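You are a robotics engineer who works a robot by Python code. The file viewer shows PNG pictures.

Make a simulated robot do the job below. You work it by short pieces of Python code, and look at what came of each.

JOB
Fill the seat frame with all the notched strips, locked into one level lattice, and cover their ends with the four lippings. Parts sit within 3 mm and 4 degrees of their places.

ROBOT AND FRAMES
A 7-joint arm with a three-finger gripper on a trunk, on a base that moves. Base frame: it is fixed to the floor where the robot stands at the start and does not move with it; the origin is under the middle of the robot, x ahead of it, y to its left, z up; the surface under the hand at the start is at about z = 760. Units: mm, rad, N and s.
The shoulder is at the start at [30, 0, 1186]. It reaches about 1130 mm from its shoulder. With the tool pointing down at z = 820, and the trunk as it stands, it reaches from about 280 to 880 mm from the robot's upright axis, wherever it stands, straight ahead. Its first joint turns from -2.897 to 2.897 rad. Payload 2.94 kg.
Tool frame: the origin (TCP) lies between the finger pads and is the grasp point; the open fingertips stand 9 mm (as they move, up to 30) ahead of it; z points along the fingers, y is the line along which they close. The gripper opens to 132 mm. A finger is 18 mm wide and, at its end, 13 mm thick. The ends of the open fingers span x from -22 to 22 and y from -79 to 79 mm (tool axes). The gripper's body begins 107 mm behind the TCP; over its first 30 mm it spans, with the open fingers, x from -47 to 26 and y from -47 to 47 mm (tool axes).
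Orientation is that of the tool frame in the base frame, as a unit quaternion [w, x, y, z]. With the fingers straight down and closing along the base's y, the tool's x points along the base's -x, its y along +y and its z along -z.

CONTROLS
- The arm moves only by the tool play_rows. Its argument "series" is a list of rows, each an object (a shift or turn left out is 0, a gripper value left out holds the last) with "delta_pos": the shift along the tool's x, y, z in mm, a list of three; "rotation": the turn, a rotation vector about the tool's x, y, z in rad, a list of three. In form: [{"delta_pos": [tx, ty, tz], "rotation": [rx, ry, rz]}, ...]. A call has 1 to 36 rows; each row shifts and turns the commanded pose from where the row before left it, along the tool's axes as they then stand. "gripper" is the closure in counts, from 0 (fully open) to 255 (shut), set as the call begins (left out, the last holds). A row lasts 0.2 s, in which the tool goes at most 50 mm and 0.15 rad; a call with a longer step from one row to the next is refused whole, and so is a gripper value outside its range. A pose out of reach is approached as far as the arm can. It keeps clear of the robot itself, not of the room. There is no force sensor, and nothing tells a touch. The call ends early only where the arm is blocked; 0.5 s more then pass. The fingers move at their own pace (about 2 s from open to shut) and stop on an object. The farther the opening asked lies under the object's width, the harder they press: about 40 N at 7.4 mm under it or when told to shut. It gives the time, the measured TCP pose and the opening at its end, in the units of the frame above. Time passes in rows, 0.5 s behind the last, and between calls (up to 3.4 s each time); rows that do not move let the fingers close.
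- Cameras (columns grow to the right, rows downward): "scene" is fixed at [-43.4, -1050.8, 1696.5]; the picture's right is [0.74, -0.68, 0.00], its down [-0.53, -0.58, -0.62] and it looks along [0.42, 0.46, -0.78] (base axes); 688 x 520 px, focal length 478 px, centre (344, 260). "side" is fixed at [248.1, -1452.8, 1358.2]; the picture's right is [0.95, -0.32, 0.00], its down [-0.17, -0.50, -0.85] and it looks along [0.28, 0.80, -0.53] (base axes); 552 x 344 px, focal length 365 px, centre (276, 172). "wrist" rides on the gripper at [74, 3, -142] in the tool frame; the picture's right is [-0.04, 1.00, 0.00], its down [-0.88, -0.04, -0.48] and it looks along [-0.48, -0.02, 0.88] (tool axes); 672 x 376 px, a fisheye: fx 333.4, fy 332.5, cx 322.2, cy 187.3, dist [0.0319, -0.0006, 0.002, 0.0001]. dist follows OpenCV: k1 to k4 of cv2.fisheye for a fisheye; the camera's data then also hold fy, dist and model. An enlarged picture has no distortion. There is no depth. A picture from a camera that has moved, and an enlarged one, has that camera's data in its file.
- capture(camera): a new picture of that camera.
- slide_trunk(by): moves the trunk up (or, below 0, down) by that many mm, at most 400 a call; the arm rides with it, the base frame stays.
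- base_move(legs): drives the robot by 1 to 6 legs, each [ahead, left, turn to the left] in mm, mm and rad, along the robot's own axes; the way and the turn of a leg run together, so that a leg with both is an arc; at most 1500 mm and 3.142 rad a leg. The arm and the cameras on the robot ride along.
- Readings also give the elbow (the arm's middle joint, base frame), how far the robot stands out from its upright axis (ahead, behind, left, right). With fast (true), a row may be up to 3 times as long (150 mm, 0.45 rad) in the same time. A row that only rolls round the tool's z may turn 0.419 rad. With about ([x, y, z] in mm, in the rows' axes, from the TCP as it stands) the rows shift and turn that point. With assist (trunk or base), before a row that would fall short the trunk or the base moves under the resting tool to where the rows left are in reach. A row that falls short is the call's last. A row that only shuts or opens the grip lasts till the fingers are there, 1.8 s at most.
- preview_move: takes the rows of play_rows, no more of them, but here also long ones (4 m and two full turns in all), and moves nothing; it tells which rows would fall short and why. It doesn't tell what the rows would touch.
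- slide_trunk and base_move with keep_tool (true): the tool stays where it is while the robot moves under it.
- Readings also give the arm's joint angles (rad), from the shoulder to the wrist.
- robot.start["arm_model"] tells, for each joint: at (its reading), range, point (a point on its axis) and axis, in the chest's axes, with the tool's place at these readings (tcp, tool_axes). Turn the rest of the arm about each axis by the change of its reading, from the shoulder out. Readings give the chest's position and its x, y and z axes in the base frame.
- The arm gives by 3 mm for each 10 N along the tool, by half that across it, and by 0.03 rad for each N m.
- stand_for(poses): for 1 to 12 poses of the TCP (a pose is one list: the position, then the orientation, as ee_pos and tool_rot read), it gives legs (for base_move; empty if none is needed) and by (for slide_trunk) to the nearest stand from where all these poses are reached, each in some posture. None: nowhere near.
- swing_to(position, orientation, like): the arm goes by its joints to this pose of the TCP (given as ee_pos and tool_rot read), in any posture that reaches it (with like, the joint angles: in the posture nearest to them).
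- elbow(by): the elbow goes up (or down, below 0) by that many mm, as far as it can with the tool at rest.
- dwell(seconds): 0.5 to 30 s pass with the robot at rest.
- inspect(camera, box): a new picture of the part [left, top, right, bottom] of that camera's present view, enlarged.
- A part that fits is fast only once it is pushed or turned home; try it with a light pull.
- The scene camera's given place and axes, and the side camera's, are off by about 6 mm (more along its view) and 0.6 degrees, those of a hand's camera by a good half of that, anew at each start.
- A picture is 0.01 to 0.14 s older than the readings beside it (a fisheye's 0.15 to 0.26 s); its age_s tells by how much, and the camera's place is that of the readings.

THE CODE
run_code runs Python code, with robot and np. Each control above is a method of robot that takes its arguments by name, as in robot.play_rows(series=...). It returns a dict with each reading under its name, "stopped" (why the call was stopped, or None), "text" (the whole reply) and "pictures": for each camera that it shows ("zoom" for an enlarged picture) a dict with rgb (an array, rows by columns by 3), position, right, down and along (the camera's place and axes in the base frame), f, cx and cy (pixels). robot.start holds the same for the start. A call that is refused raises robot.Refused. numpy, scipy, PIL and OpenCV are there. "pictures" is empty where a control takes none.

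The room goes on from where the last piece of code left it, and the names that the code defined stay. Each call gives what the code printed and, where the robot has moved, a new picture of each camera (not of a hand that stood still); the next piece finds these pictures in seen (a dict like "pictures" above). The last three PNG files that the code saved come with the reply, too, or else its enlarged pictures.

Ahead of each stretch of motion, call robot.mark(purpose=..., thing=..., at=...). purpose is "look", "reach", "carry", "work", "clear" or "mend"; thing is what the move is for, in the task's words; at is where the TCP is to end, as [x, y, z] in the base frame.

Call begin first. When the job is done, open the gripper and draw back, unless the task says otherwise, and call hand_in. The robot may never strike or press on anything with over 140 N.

Request:
begin()

```text
The code runs in /workdir/runs/start0.
t: 0.0
ee_pos: [442.5, -229.9, 1061.5]
tool_rot: [-0.001, 0.0, 1.0, 0.0]
finger_gap: 132.2
joint angles: [0.511, 0.014, 0.461, 1.864, 0.002, 0.801, -0.513]
elbow: [153.1, -71.0, 1590.3]
trunk travel left (down, up): [-250.0, 290.0]
robot x, y, heading: [-3.3, 1.5, 0.002]
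stands out: [508.0, 270.0, 270.0, 318.0]
chest position: [3.5, -0.2, 1185.8]
chest axes: [[1.0, 0.0, -0.0032], [0.0, 1.0, 0.0006], [0.0032, -0.0006, 1.0]]
at 0 s; pictures: scene, wrist, side
```

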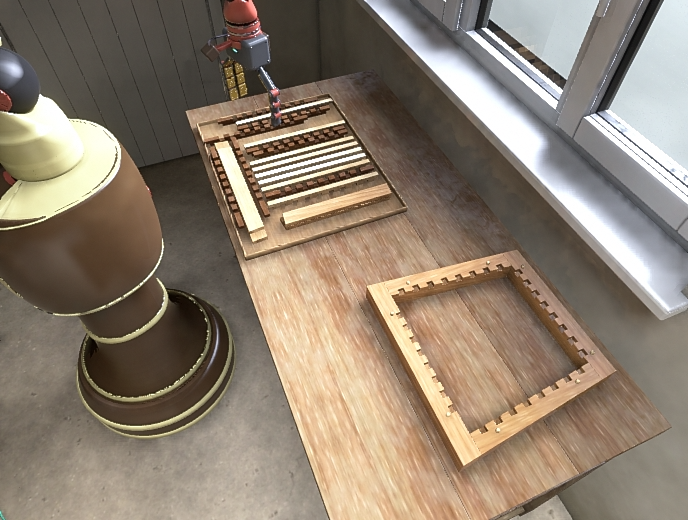

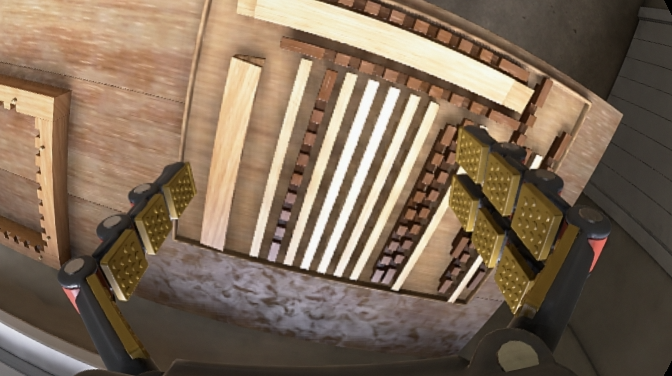

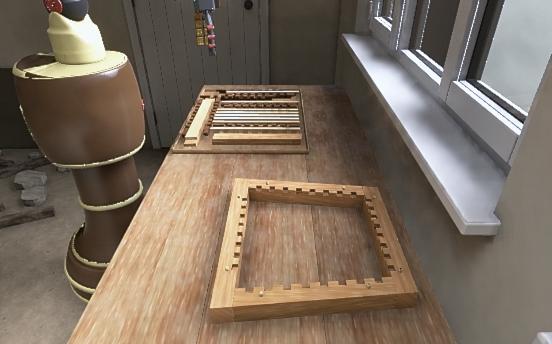

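```python
import json
from PIL import Image
def save(p,name): Image.fromarray(p['rgb']).save(name)
print({k:(v if k!='pictures' else None) for k,v in robot.start.items()})
for k,p in robot.start['pictures'].items():
    print(k,{a:b for a,b in p.items() if a!='rgb'})
z1=robot.inspect(camera='scene',box=[180,80,420,270]); save(z1['pictures']['zoom'],'a.png')
z2=robot.inspect(camera='scene',box=[350,235,630,475]); save(z2['pictures']['zoom'],'b.png')
z3=robot.inspect(camera='side',box=[160,75,320,165]); save(z3['pictures']['zoom'],'c.png')
print(z1['text']); print(z1['pictures']['zoom']['rgb'].shape)
```

```text
{'stopped': None, 'text': 't: 0.0\nee_pos: [442.5, -229.9, 1061.5]\ntool_rot: [-0.001, 0.0, 1.0, 0.0]\nfinger_gap: 132.2\njoint angles: [0.511, 0.014, 0.461, 1.864, 0.002, 0.801, -0.513]\nelbow: [153.1, -71.0, 1590.3]\ntrunk travel left (down, up): [-250.0, 290.0]\nrobot x, y, heading: [-3.3, 1.5, 0.002]\nstands out: [508.0, 270.0, 270.0, 318.0]\nchest position: [3.5, -0.2, 1185.8]\nchest axes: [[1.0, 0.0, -0.0032], [0.0, 1.0, 0.0006], [0.0032, -0.0006, 1.0]]', 't': 0.0, 'ee_pos': [442.5, -229.9, 1061.5], 'tool_rot': [-0.001, 0.0, 1.0, 0.0], 'finger_gap': 132.2, 'joint angles': [0.511, 0.014, 0.461, 1.864, 0.002, 0.801, -0.513], 'elbow': [153.1, -71.0, 1590.3], 'trunk travel left (down, up)': [-250.0, 290.0], 'robot x, y, heading': [-3.3, 1.5, 0.002], 'stands out': [508.0, 270.0, 270.0, 318.0], 'chest position': [3.5, -0.2, 1185.8], 'chest axes': [[1.0, 0.0, -0.0032], [0.0, 1.0, 0.0006], [0.0032, -0.0006, 1.0]], 'pictures': None, 'arm_model': {'at': [0.51173, 0.01379, 0.46042, 1.86366, 0.0014, 0.80163, -0.51278], 'range': [[-2.86234, 2.86234], [-1.46608, 2.05949], [-0.45379, 1.65806], [0.03491, 2.56563], [-2.86234, 2.86234], [-2.00713, 2.00713], [-3.00197, 3.00197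]], 'point': [[26.7, 0.6, -176.8], [26.2, 0.7, 1.2], [28.1, -0.7, 224.7], [148.8, -68.7, 405.1], [257.1, -129.4, 343.7], [433.9, -228.4, 149.5], [434.3, -228.5, 79.5]], 'axis': [[0.0032, -0.0006, -1.0], [0.4896, 0.8719, 0.0011], [0.4896, 0.8719, 0.0011], [0.4896, 0.8719, 0.0011], [0.6299, -0.3529, -0.6919], [0.4905, 0.8715, 0.0021], [0.0054, -0.0007, -1.0]], 'slides': [False, False, False, False, False, False, False], 'tcp': [435.4, -228.6, -118.5], 'tool_axes': [[-1.0, -0.0001, -0.0054], [-0.0001, 1.0, -0.0007], [0.0054, -0.0007, -1.0]]}}
scene {'position': array([  -43.4, -1050.8,  1696.5]), 'right': array([ 0.7361, -0.6768,  0.    ]), 'down': array([-0.5293, -0.5757, -0.6232]), 'along': array([ 0.4218,  0.4588, -0.782 ]), 'f': 478.2, 'cx': 344.0, 'cy': 260.0, 'age_s': 0.039}
wrist {'position': array([ 368.1, -226.7, 1205.1]), 'right': array([4.280e-02, 9.991e-01, 5.000e-04]), 'down': array([ 0.8796, -0.0379,  0.4741]), 'along': array([ 0.4737, -0.0198, -0.8804]), 'f': 333.4, 'cx': 322.2, 'cy': 187.3, 'fy': 332.5, 'dist': array([ 0.0319, -0.0006,  0.002 ,  0.0001]), 'model': 'fisheye', 'age_s': 0.171}
side {'position': array([  248.1, -1452.8,  1358.2]), 'right': array([ 0.9457, -0.3249,  0.    ]), 'down': array([-0.1711, -0.4979, -0.8502]), 'along': array([ 0.2762,  0.804 , -0.5265]), 'f': 365.4, 'cx': 276.0, 'cy': 172.0, 'age_s': 0.05}
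2.74 times; it has an f, cx and cy of its own
(520, 688, 3)
at 0 s; pictures: a.png, b.png, c.png
```

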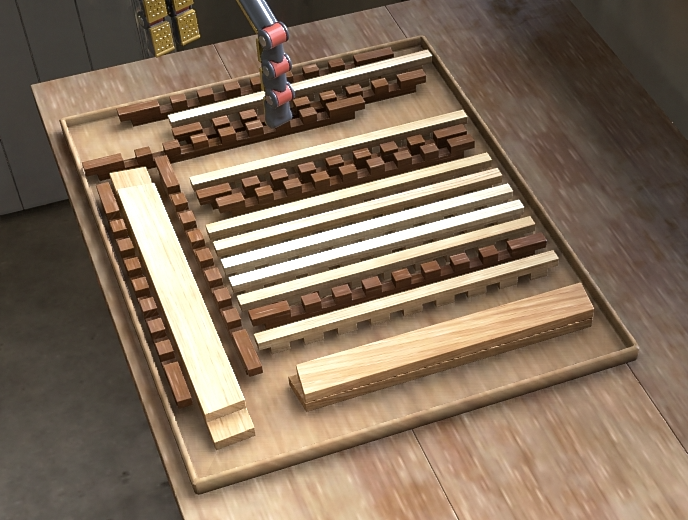

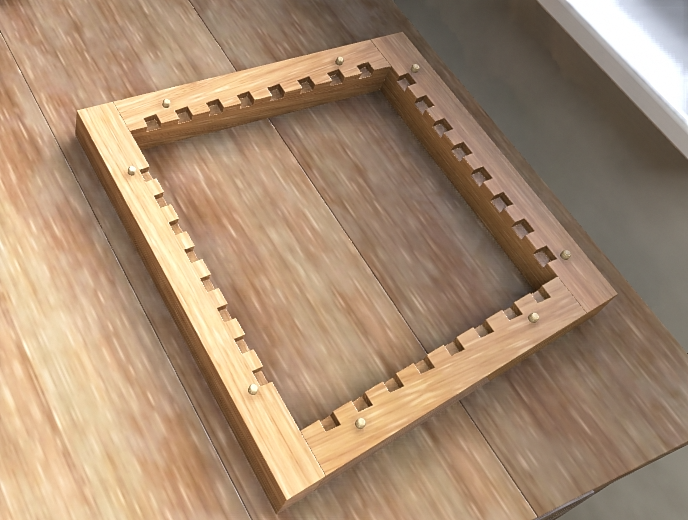

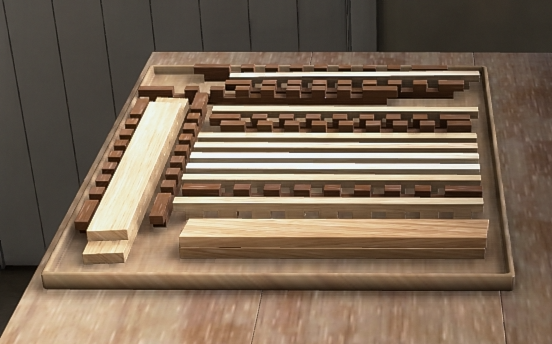

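```python
def insp(cam,box,name=None):
    r=robot.inspect(camera=cam,box=box); p=r['pictures']['zoom']
    if name: save(p,name)
    return p
A1=insp('scene',[190,90,305,177],'a.png')
A2=insp('scene',[265,85,380,172],'b.png')
A3=insp('scene',[200,160,330,260],'c.png')
print({a:b for a,b in A1.items() if a!='rgb'})
```

```text
{'position': array([  -43.4, -1050.8,  1696.5]), 'right': array([ 0.7361, -0.6768,  0.    ]), 'down': array([-0.5293, -0.5757, -0.6232]), 'along': array([ 0.4218,  0.4588, -0.782 ]), 'f': 2857.9, 'cx': 920.8, 'cy': 1016.1, 'age_s': 0.039}
at 0 s; pictures: a.png, b.png, c.png
```

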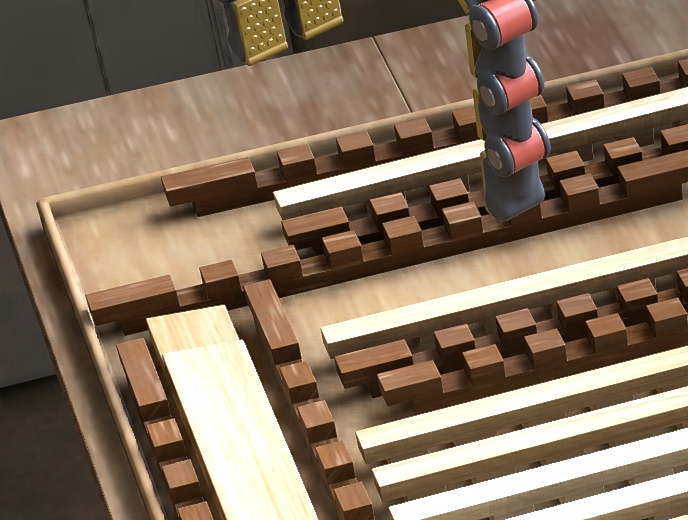

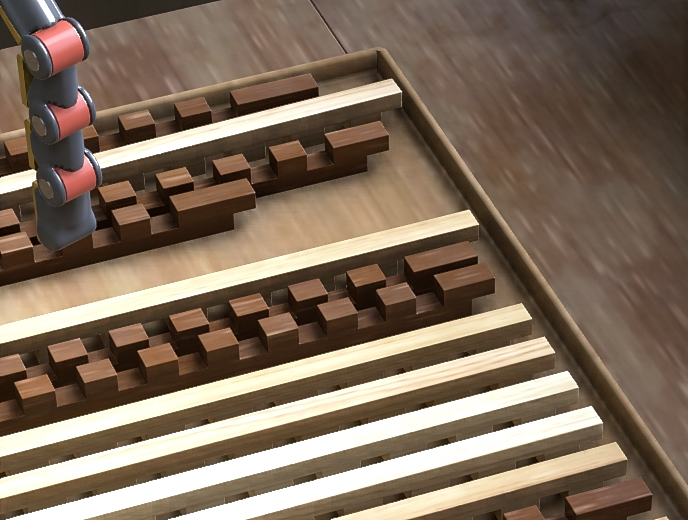

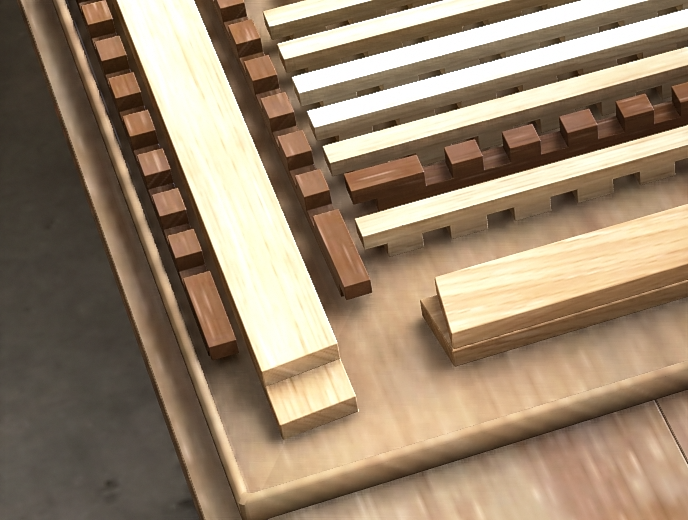

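```python
W1=insp('wrist',[170,0,420,190],'a.png')
W2=insp('wrist',[170,140,420,330],'b.png')
W3=insp('wrist',[380,0,640,200],'c.png')
print({a:b for a,b in W1.items() if a!='rgb'}, W1['rgb'].shape)
```

```text
{'position': array([ 368.1, -226.7, 1205.1]), 'right': array([4.280e-02, 9.991e-01, 5.000e-04]), 'down': array([ 0.8796, -0.0379,  0.4741]), 'along': array([ 0.4737, -0.0198, -0.8804]), 'f': 764.3, 'cx': 416.1, 'cy': 589.5, 'age_s': 0.171} (672, 672, 3)
at 0 s; pictures: a.png, b.png, c.png
```

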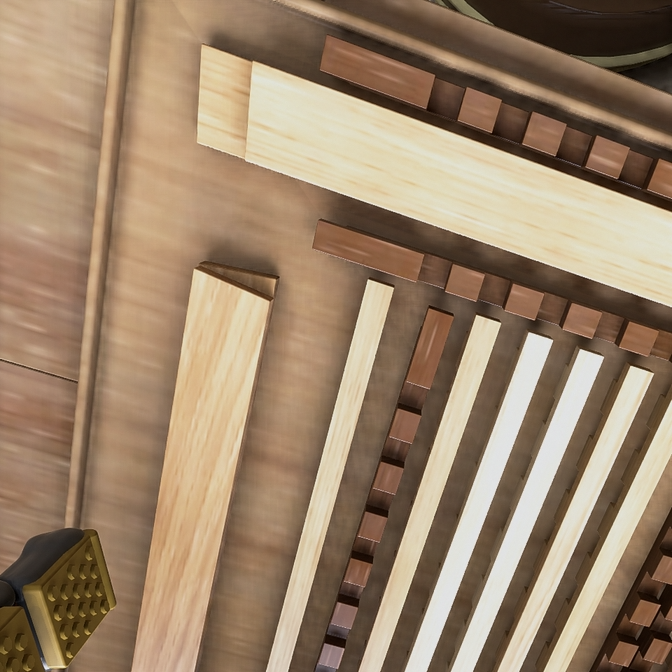

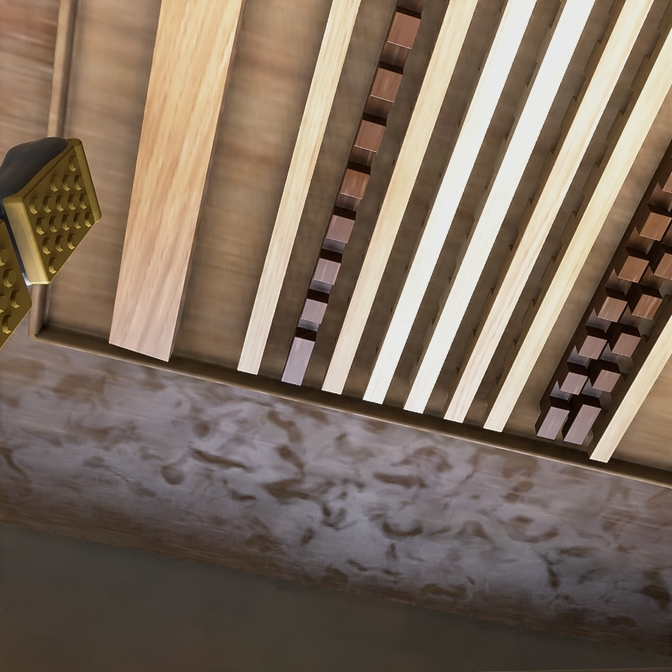

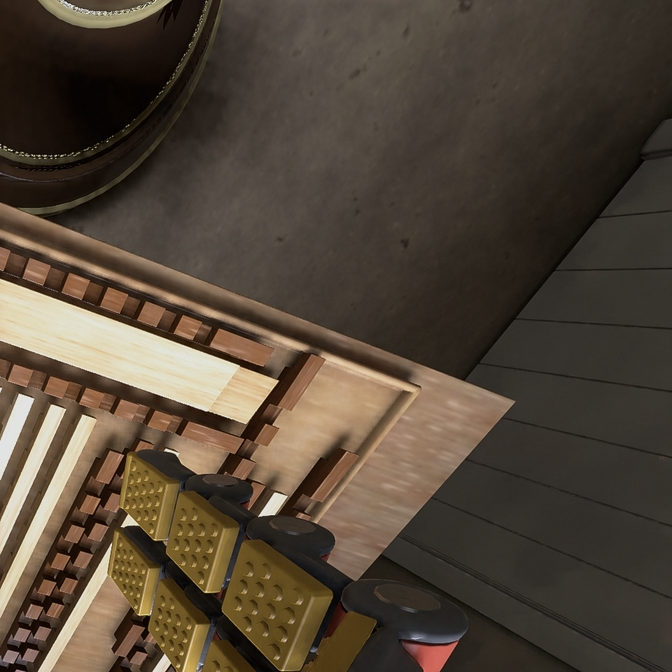

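```python
import cv2
from scipy.spatial.transform import Rotation as Rot
def camR(p): return np.array([p['right'],p['down'],p['along']],float)
def proj(p,X):
    X=np.asarray(X,float); c=(X-p['position'])@camR(p).T
    if p.get('model')=='fisheye':
        r=np.hypot(c[...,0],c[...,1]); th=np.arctan2(r,c[...,2]); k=p['dist']
        td=th*(1+k[0]*th**2+k[1]*th**4+k[2]*th**6+k[3]*th**8); s=td/np.maximum(r,1e-9)
        return np.stack([p['f']*c[...,0]*s+p['cx'],p['fy']*c[...,1]*s+p['cy']],-1)
    return np.stack([p['f']*c[...,0]/c[...,2]+p['cx'],p['f']*c[...,1]/c[...,2]+p['cy']],-1)
def ray(p,uv):
    uv=np.asarray(uv,float)
    if p.get('model')=='fisheye':
        x=(uv[...,0]-p['cx'])/p['f']; y=(uv[...,1]-p['cy'])/p['fy']; td=np.hypot(x,y); th=td.copy(); k=p['dist']
        for i in range(20): th=td/(1+k[0]*th**2+k[1]*th**4+k[2]*th**6+k[3]*th**8)
        s=np.sin(th)/np.maximum(td,1e-9); d=np.stack([x*s,y*s,np.cos(th)],-1)
    else:
        d=np.stack([(uv[...,0]-p['cx'])/p['f'],(uv[...,1]-p['cy'])/p['f'],np.ones(uv.shape[:-1])],-1)
    d=d@camR(p); return d/np.linalg.norm(d,axis=-1,keepdims=True)
def onz(p,uv,z):
    d=ray(p,uv); t=(z-p['position'][2])/d[...,2]; return p['position']+d*t[...,None]
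def tri(obs):
    A=np.zeros((3,3)); b=np.zeros(3)
    for p,uv in obs:
        d=ray(p,uv); M=np.eye(3)-np.outer(d,d); A+=M; b+=M@p['position']
    X=np.linalg.solve(A,b)
    return X,[float(np.linalg.norm(np.cross(X-p['position'],ray(p,uv)))) for p,uv in obs]
def tiles(cam,box,w,h):
    out=[]
    nx=int(np.ceil((box[2]-box[0])/(w*0.92))); ny=int(np.ceil((box[3]-box[1])/(h*0.92)))
    for x in np.linspace(box[0],box[2]-w,nx):
        for y in np.linspace(box[1],box[3]-h,ny):
            out.append(insp(cam,[int(x),int(y),int(x)+w,int(y)+h]))
    return out
def ortho(ps,z,xr,yr,res=0.5):
    # picture: columns = -y (left to right), rows = -x (top is far from robot)
    xs=np.arange(xr[1],xr[0],-res); ys=np.arange(yr[1],yr[0],-res)
    X=np.stack(list(np.meshgrid(xs,ys,indexing='ij'))+[np.full((len(xs),len(ys)),z)],-1)
    return sample(ps,X)
def sample(ps,X):
    out=np.zeros(X.shape[:2]+(3,),np.uint8); best=np.zeros(X.shape[:2])
    for p in ps:
        uv=proj(p,X).astype(np.float32); h,w=p['rgb'].shape[:2]
        m=np.minimum(np.minimum(uv[...,0],w-uv[...,0]),np.minimum(uv[...,1],h-uv[...,1]))
        m=np.where((X-p['position'])@p['along']>0,m,-1)
        im=cv2.remap(p['rgb'],uv[...,0]-0.5,uv[...,1]-0.5,cv2.INTER_LINEAR)
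        k=m>best; out[k]=im[k]; best[k]=m[k]
    return out
S0=tiles('scene',[180,80,630,480],114,86)
D0=tiles('side',[160,75,430,330],92,57)
W0=tiles('wrist',[0,0,640,330],112,112)
print(len(S0),len(D0),len(W0))
for n,ps in (('a',S0),('b',W0),('c',D0)):
    Image.fromarray(ortho(ps,785,(250,850),(-450,150),0.6)).save(n+'.png')
```

```text
30 20 28
at 0 s; pictures: a.png, b.png, c.png
```

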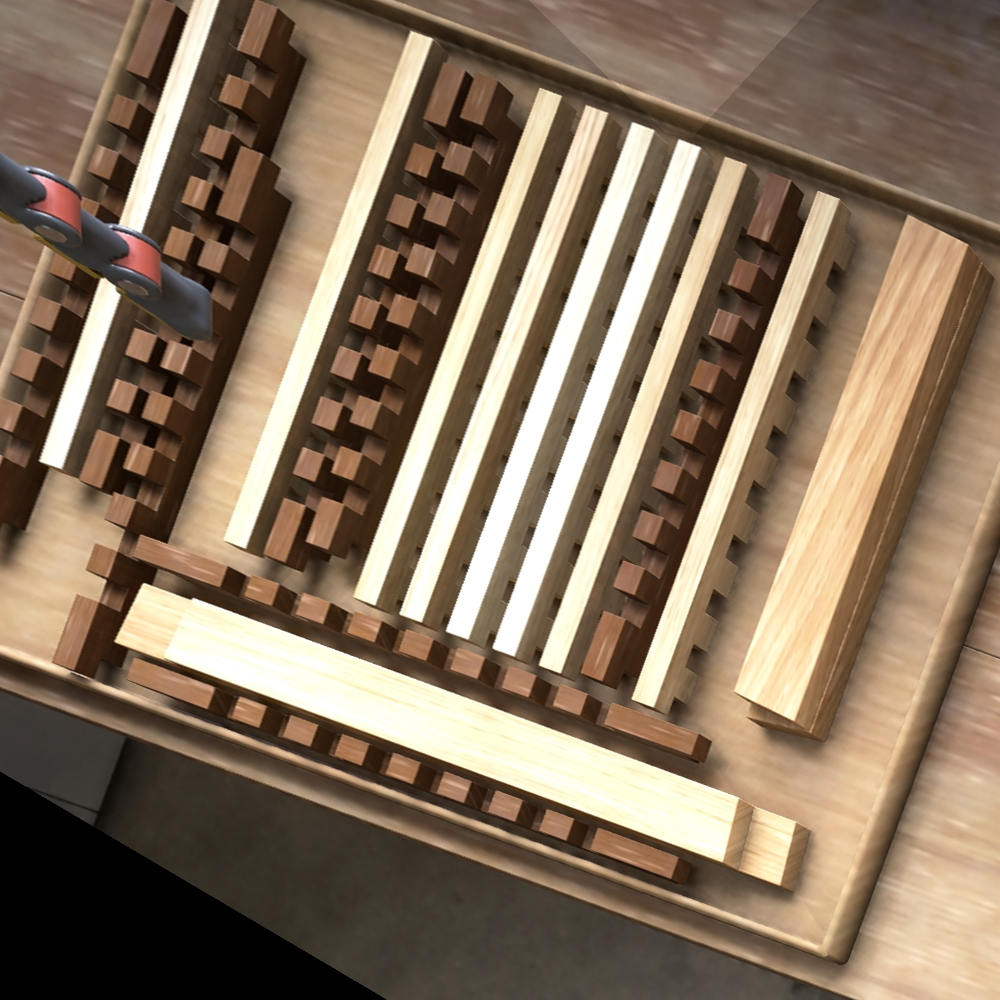

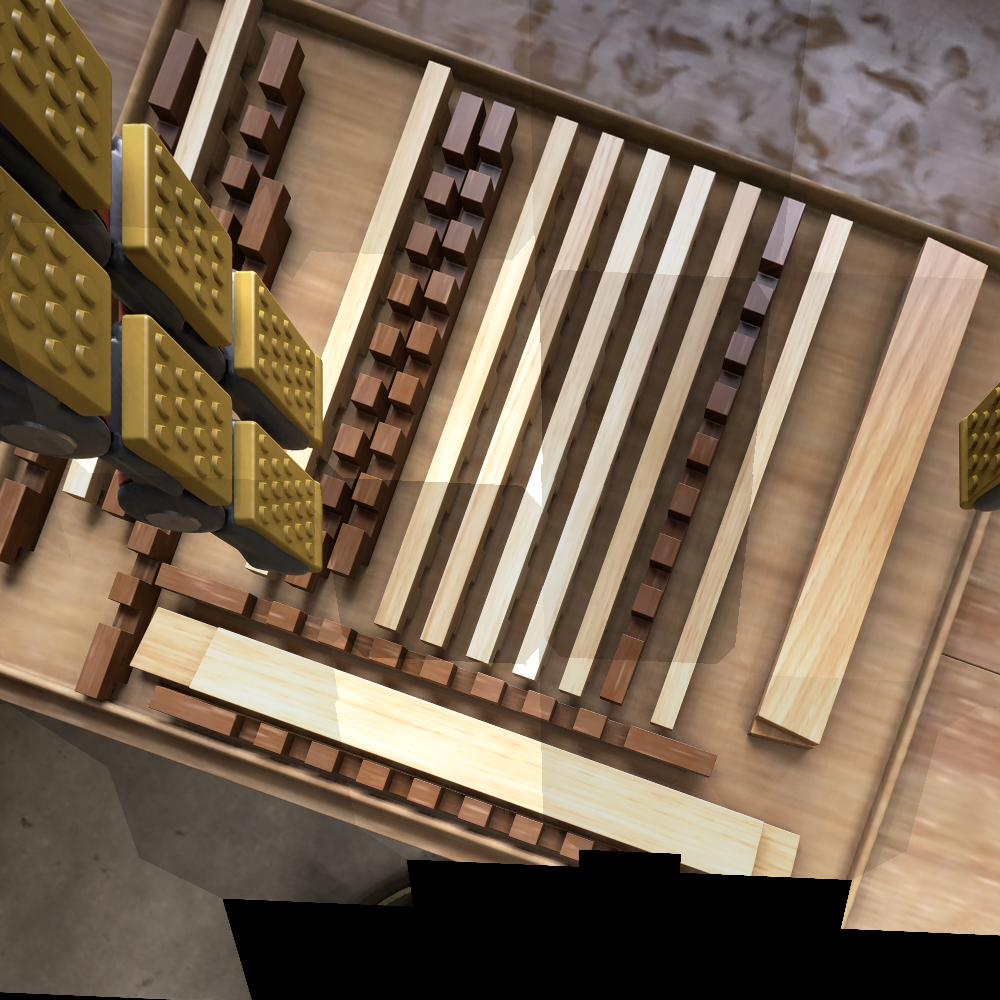

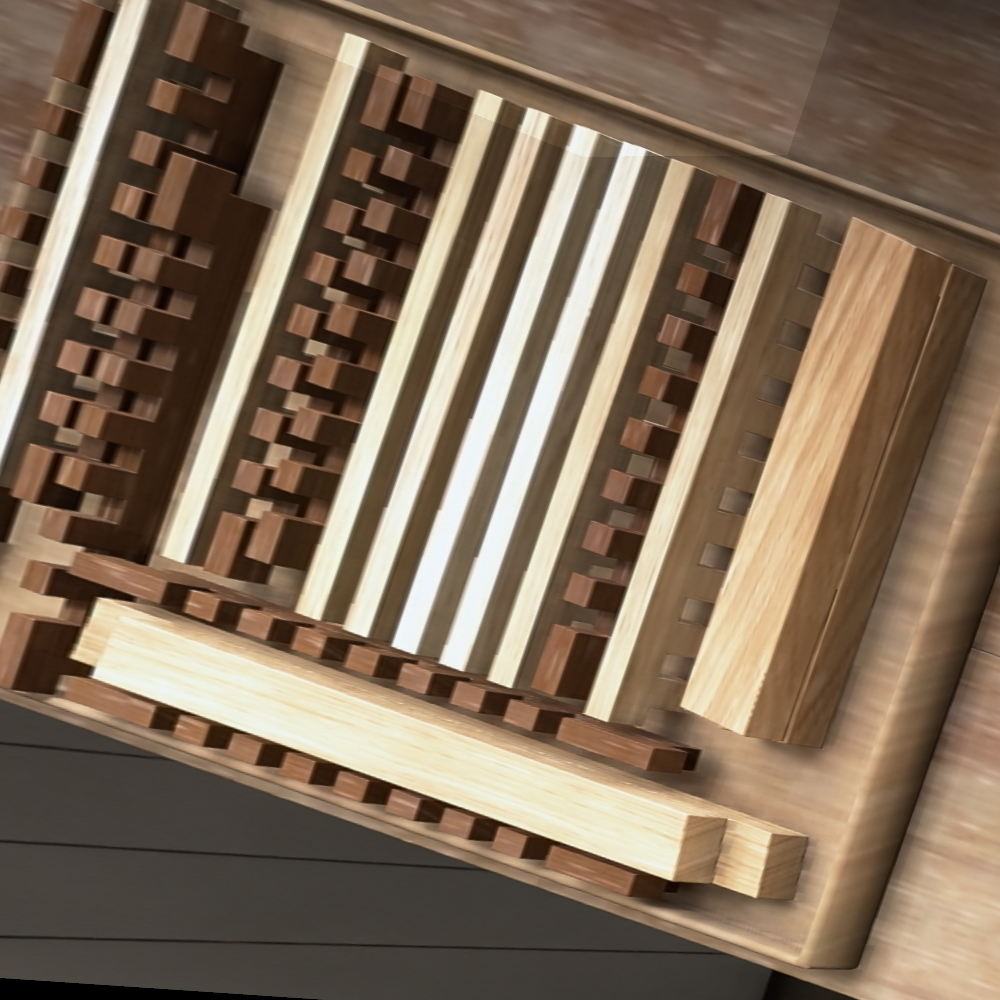

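```python
for n,ps in (('a',S0),('c',D0)):
    Image.fromarray(ortho(ps,800,(150,750),(-1100,-500),0.6)).save(n+'.png')
```

```text
at 0 s; pictures: a.png, c.png
```

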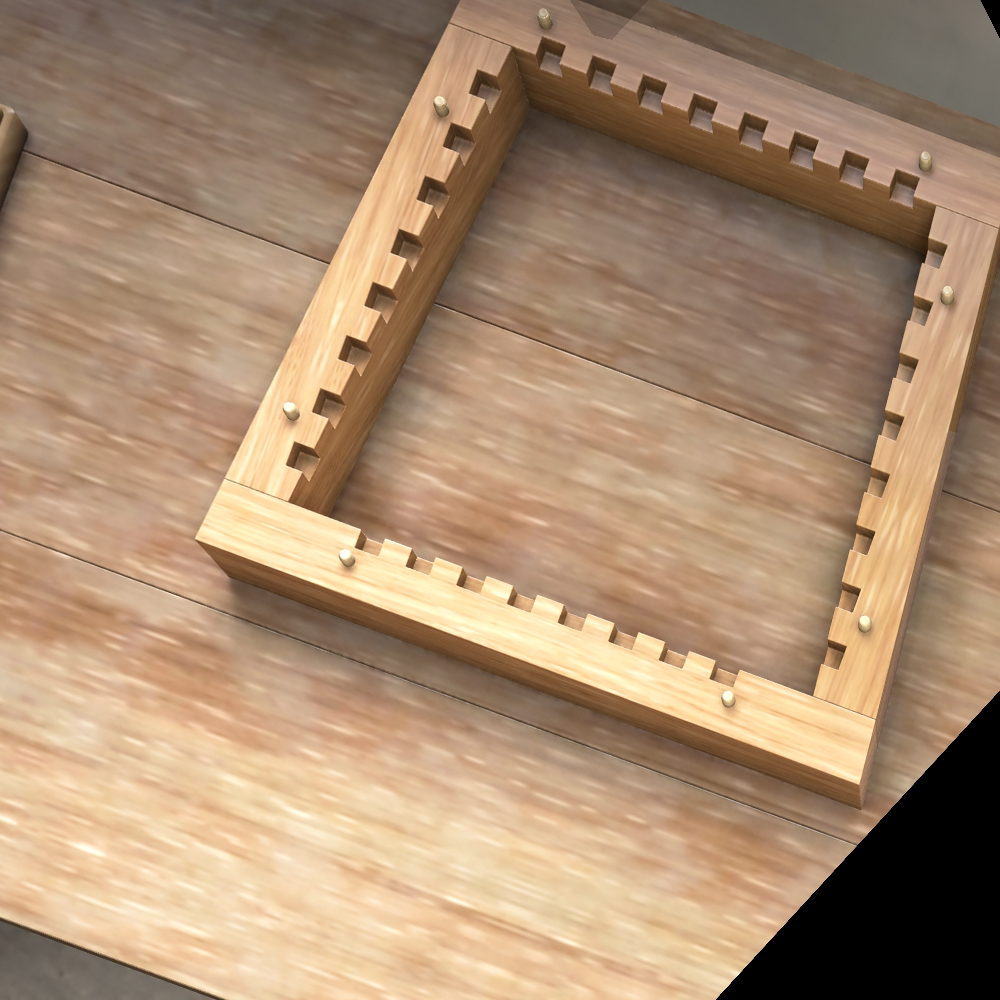

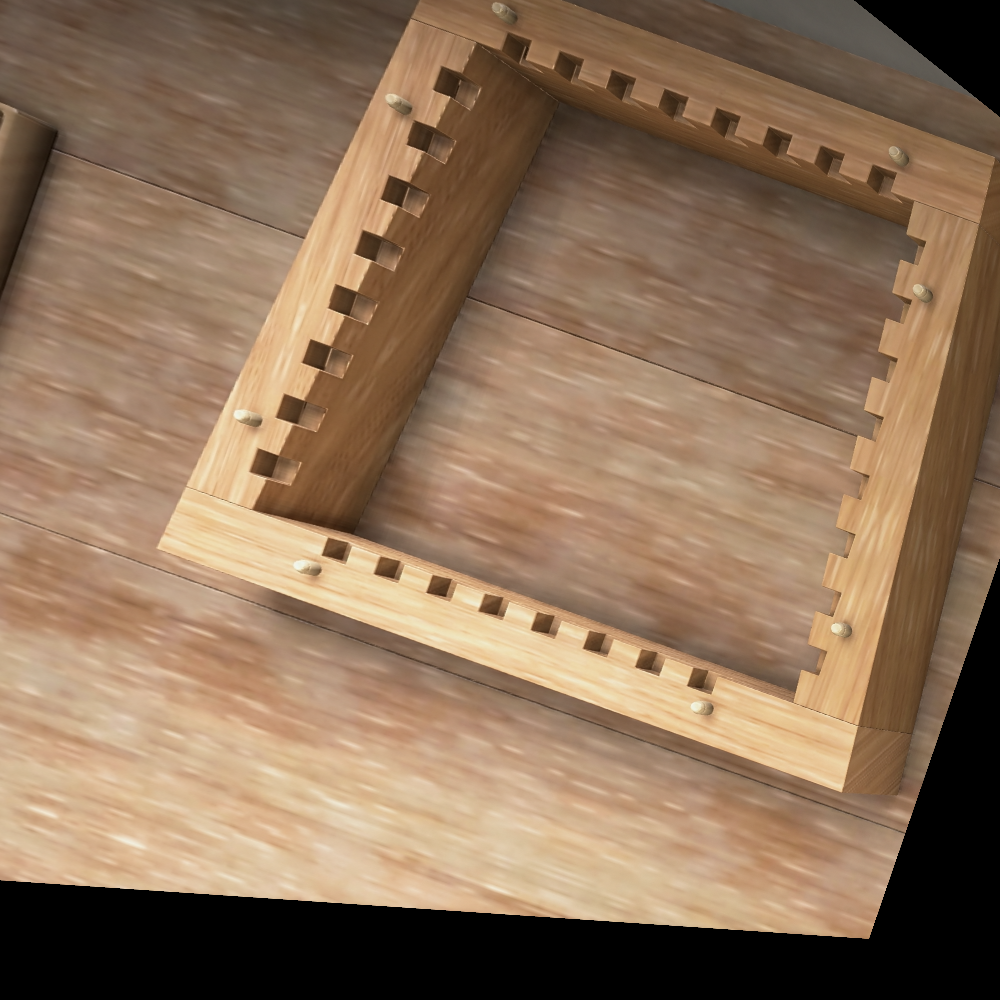

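```python
import time
from PIL import ImageDraw
TH=np.radians(-19.5)
U=np.array([np.cos(TH),np.sin(TH),0]); V=np.array([-np.sin(TH),np.cos(TH),0]); Z=np.array([0,0,1.])
def T2B(u,v,z): return np.asarray(u)[...,None]*U+np.asarray(v)[...,None]*V+np.asarray(z)[...,None]*Z
def B2T(X): X=np.asarray(X,float); return np.stack([X@U,X@V,X[...,2]],-1)
def orthoT(ps,z,ur,vr,res=0.5,grid=20,name=None,gam=1.0):
    us=ur[1]-res*(np.arange(int((ur[1]-ur[0])/res))+.5); vs=vr[1]-res*(np.arange(int((vr[1]-vr[0])/res))+.5)
    uu,vv=np.meshgrid(us,vs,indexing='ij')
    im=sample(ps,T2B(uu,vv,np.full(uu.shape,float(z))))
    if gam!=1: im=(255*(im/255.)**gam).astype(np.uint8)
    I=Image.fromarray(im); d=ImageDraw.Draw(I)
    if grid:
        for u in np.arange(np.ceil(ur[0]/grid)*grid,ur[1],grid):
            y=(ur[1]-u)/res; d.line([(0,y),(8,y)],fill=(0,255,255)); d.text((10,y-5),'%d'%u,fill=(0,255,255))
        for v in np.arange(np.ceil(vr[0]/grid)*grid,vr[1],grid):
            x=(vr[1]-v)/res; d.line([(x,0),(x,8)],fill=(0,255,255)); d.text((x-8,10),'%d'%v,fill=(0,255,255))
    if name: I.save(name)
    return I
orthoT(S0,785,(330,830),(-200,400),0.5,name='a.png',gam=0.8)
orthoT(W0,785,(330,830),(-200,400),0.5,name='b.png',gam=0.8)
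orthoT(S0,812,(580,1040),(-880,-400),0.4,name='c.png')
```

```text
at 0 s; pictures: a.png, b.png, c.png
```

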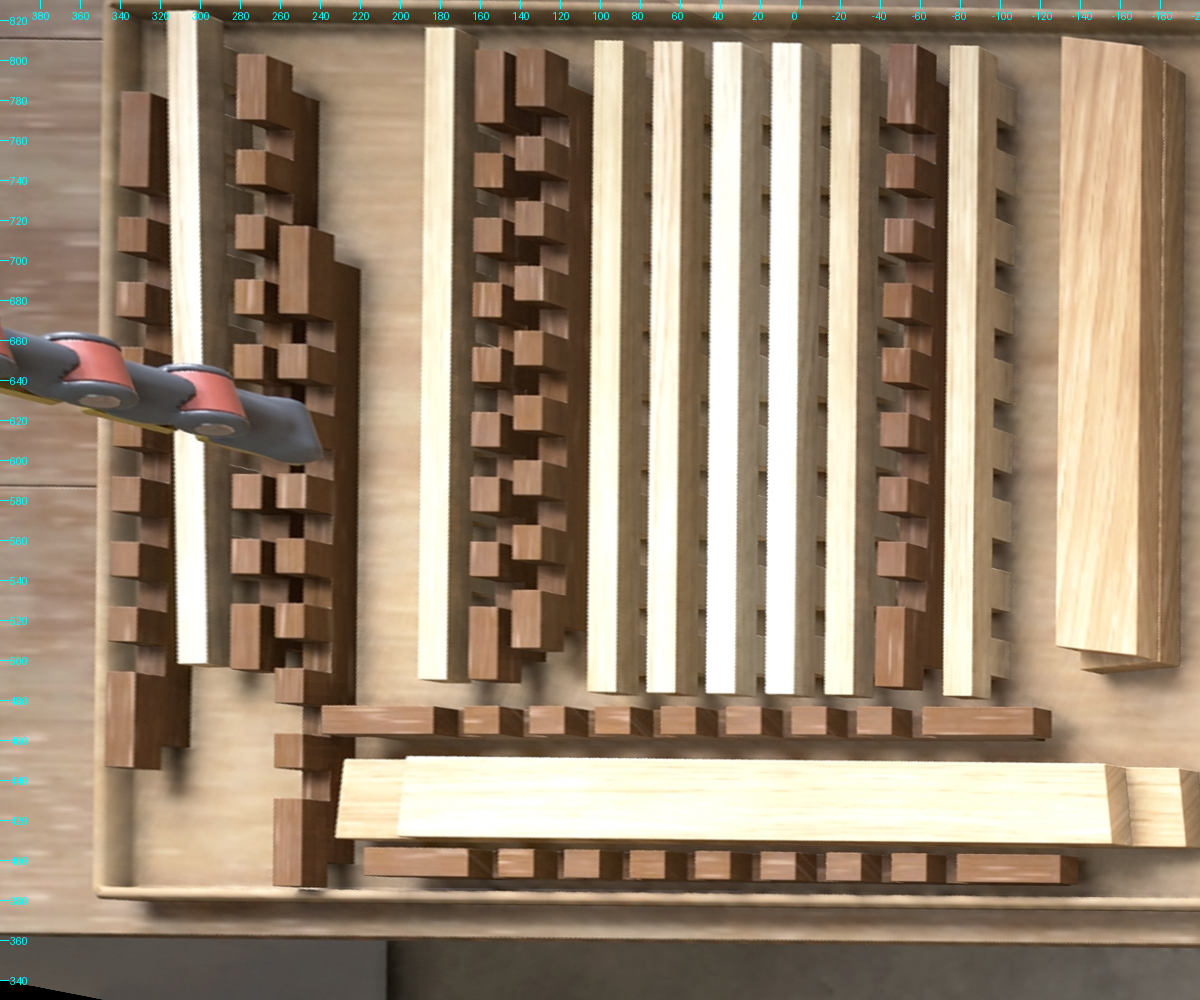

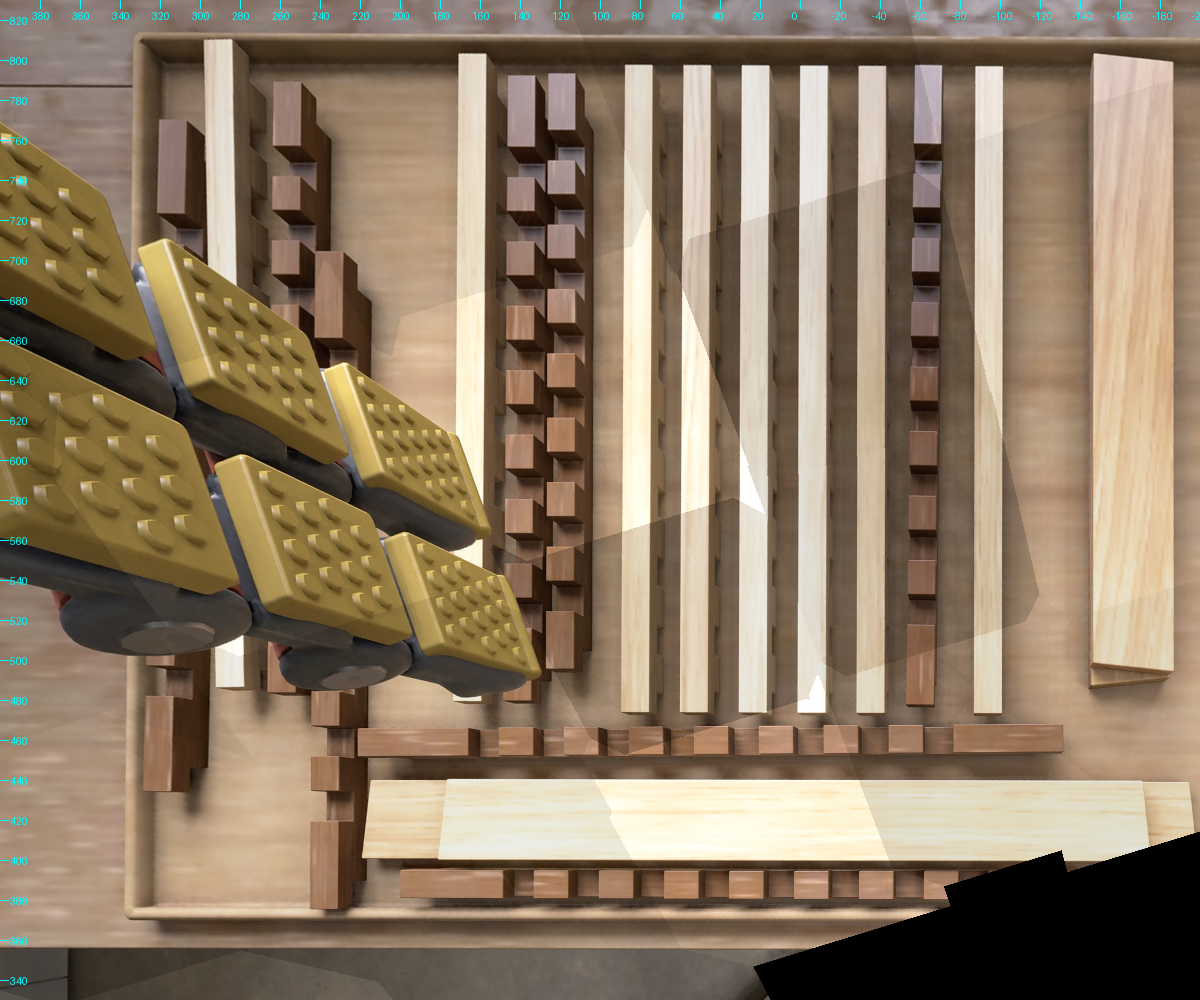

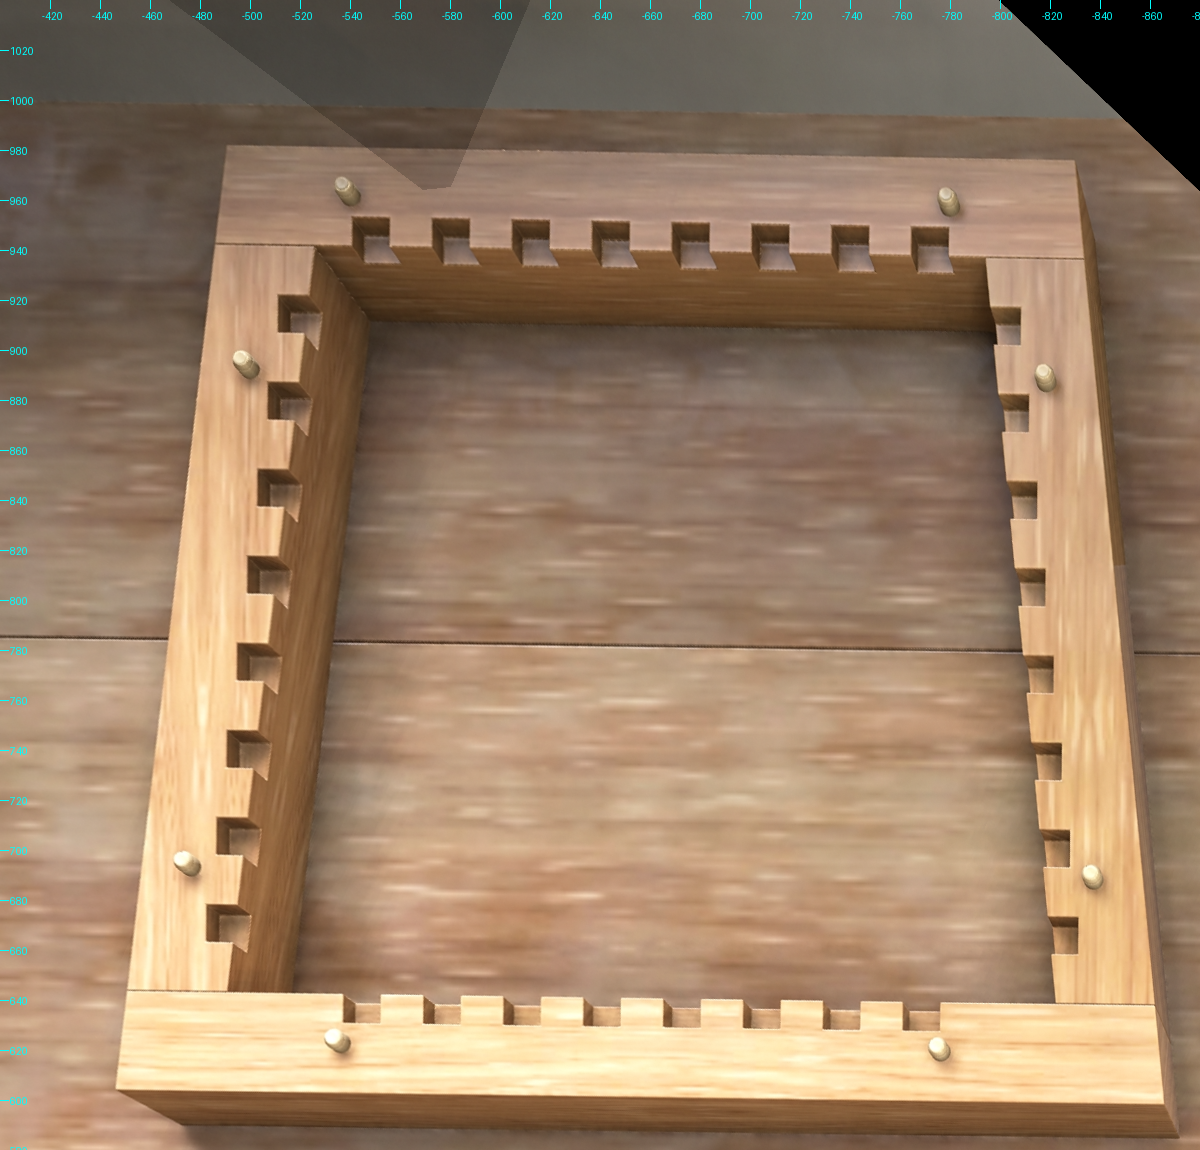

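```python
orthoT(D0,785,(330,830),(-200,400),0.5,name='a.png',gam=0.8)
orthoT(D0,812,(580,1040),(-880,-400),0.4,name='b.png')
orthoT(W0,812,(580,1040),(-880,-400),0.4,name='c.png')
```

```text
at 0 s; pictures: a.png, b.png, c.png
```

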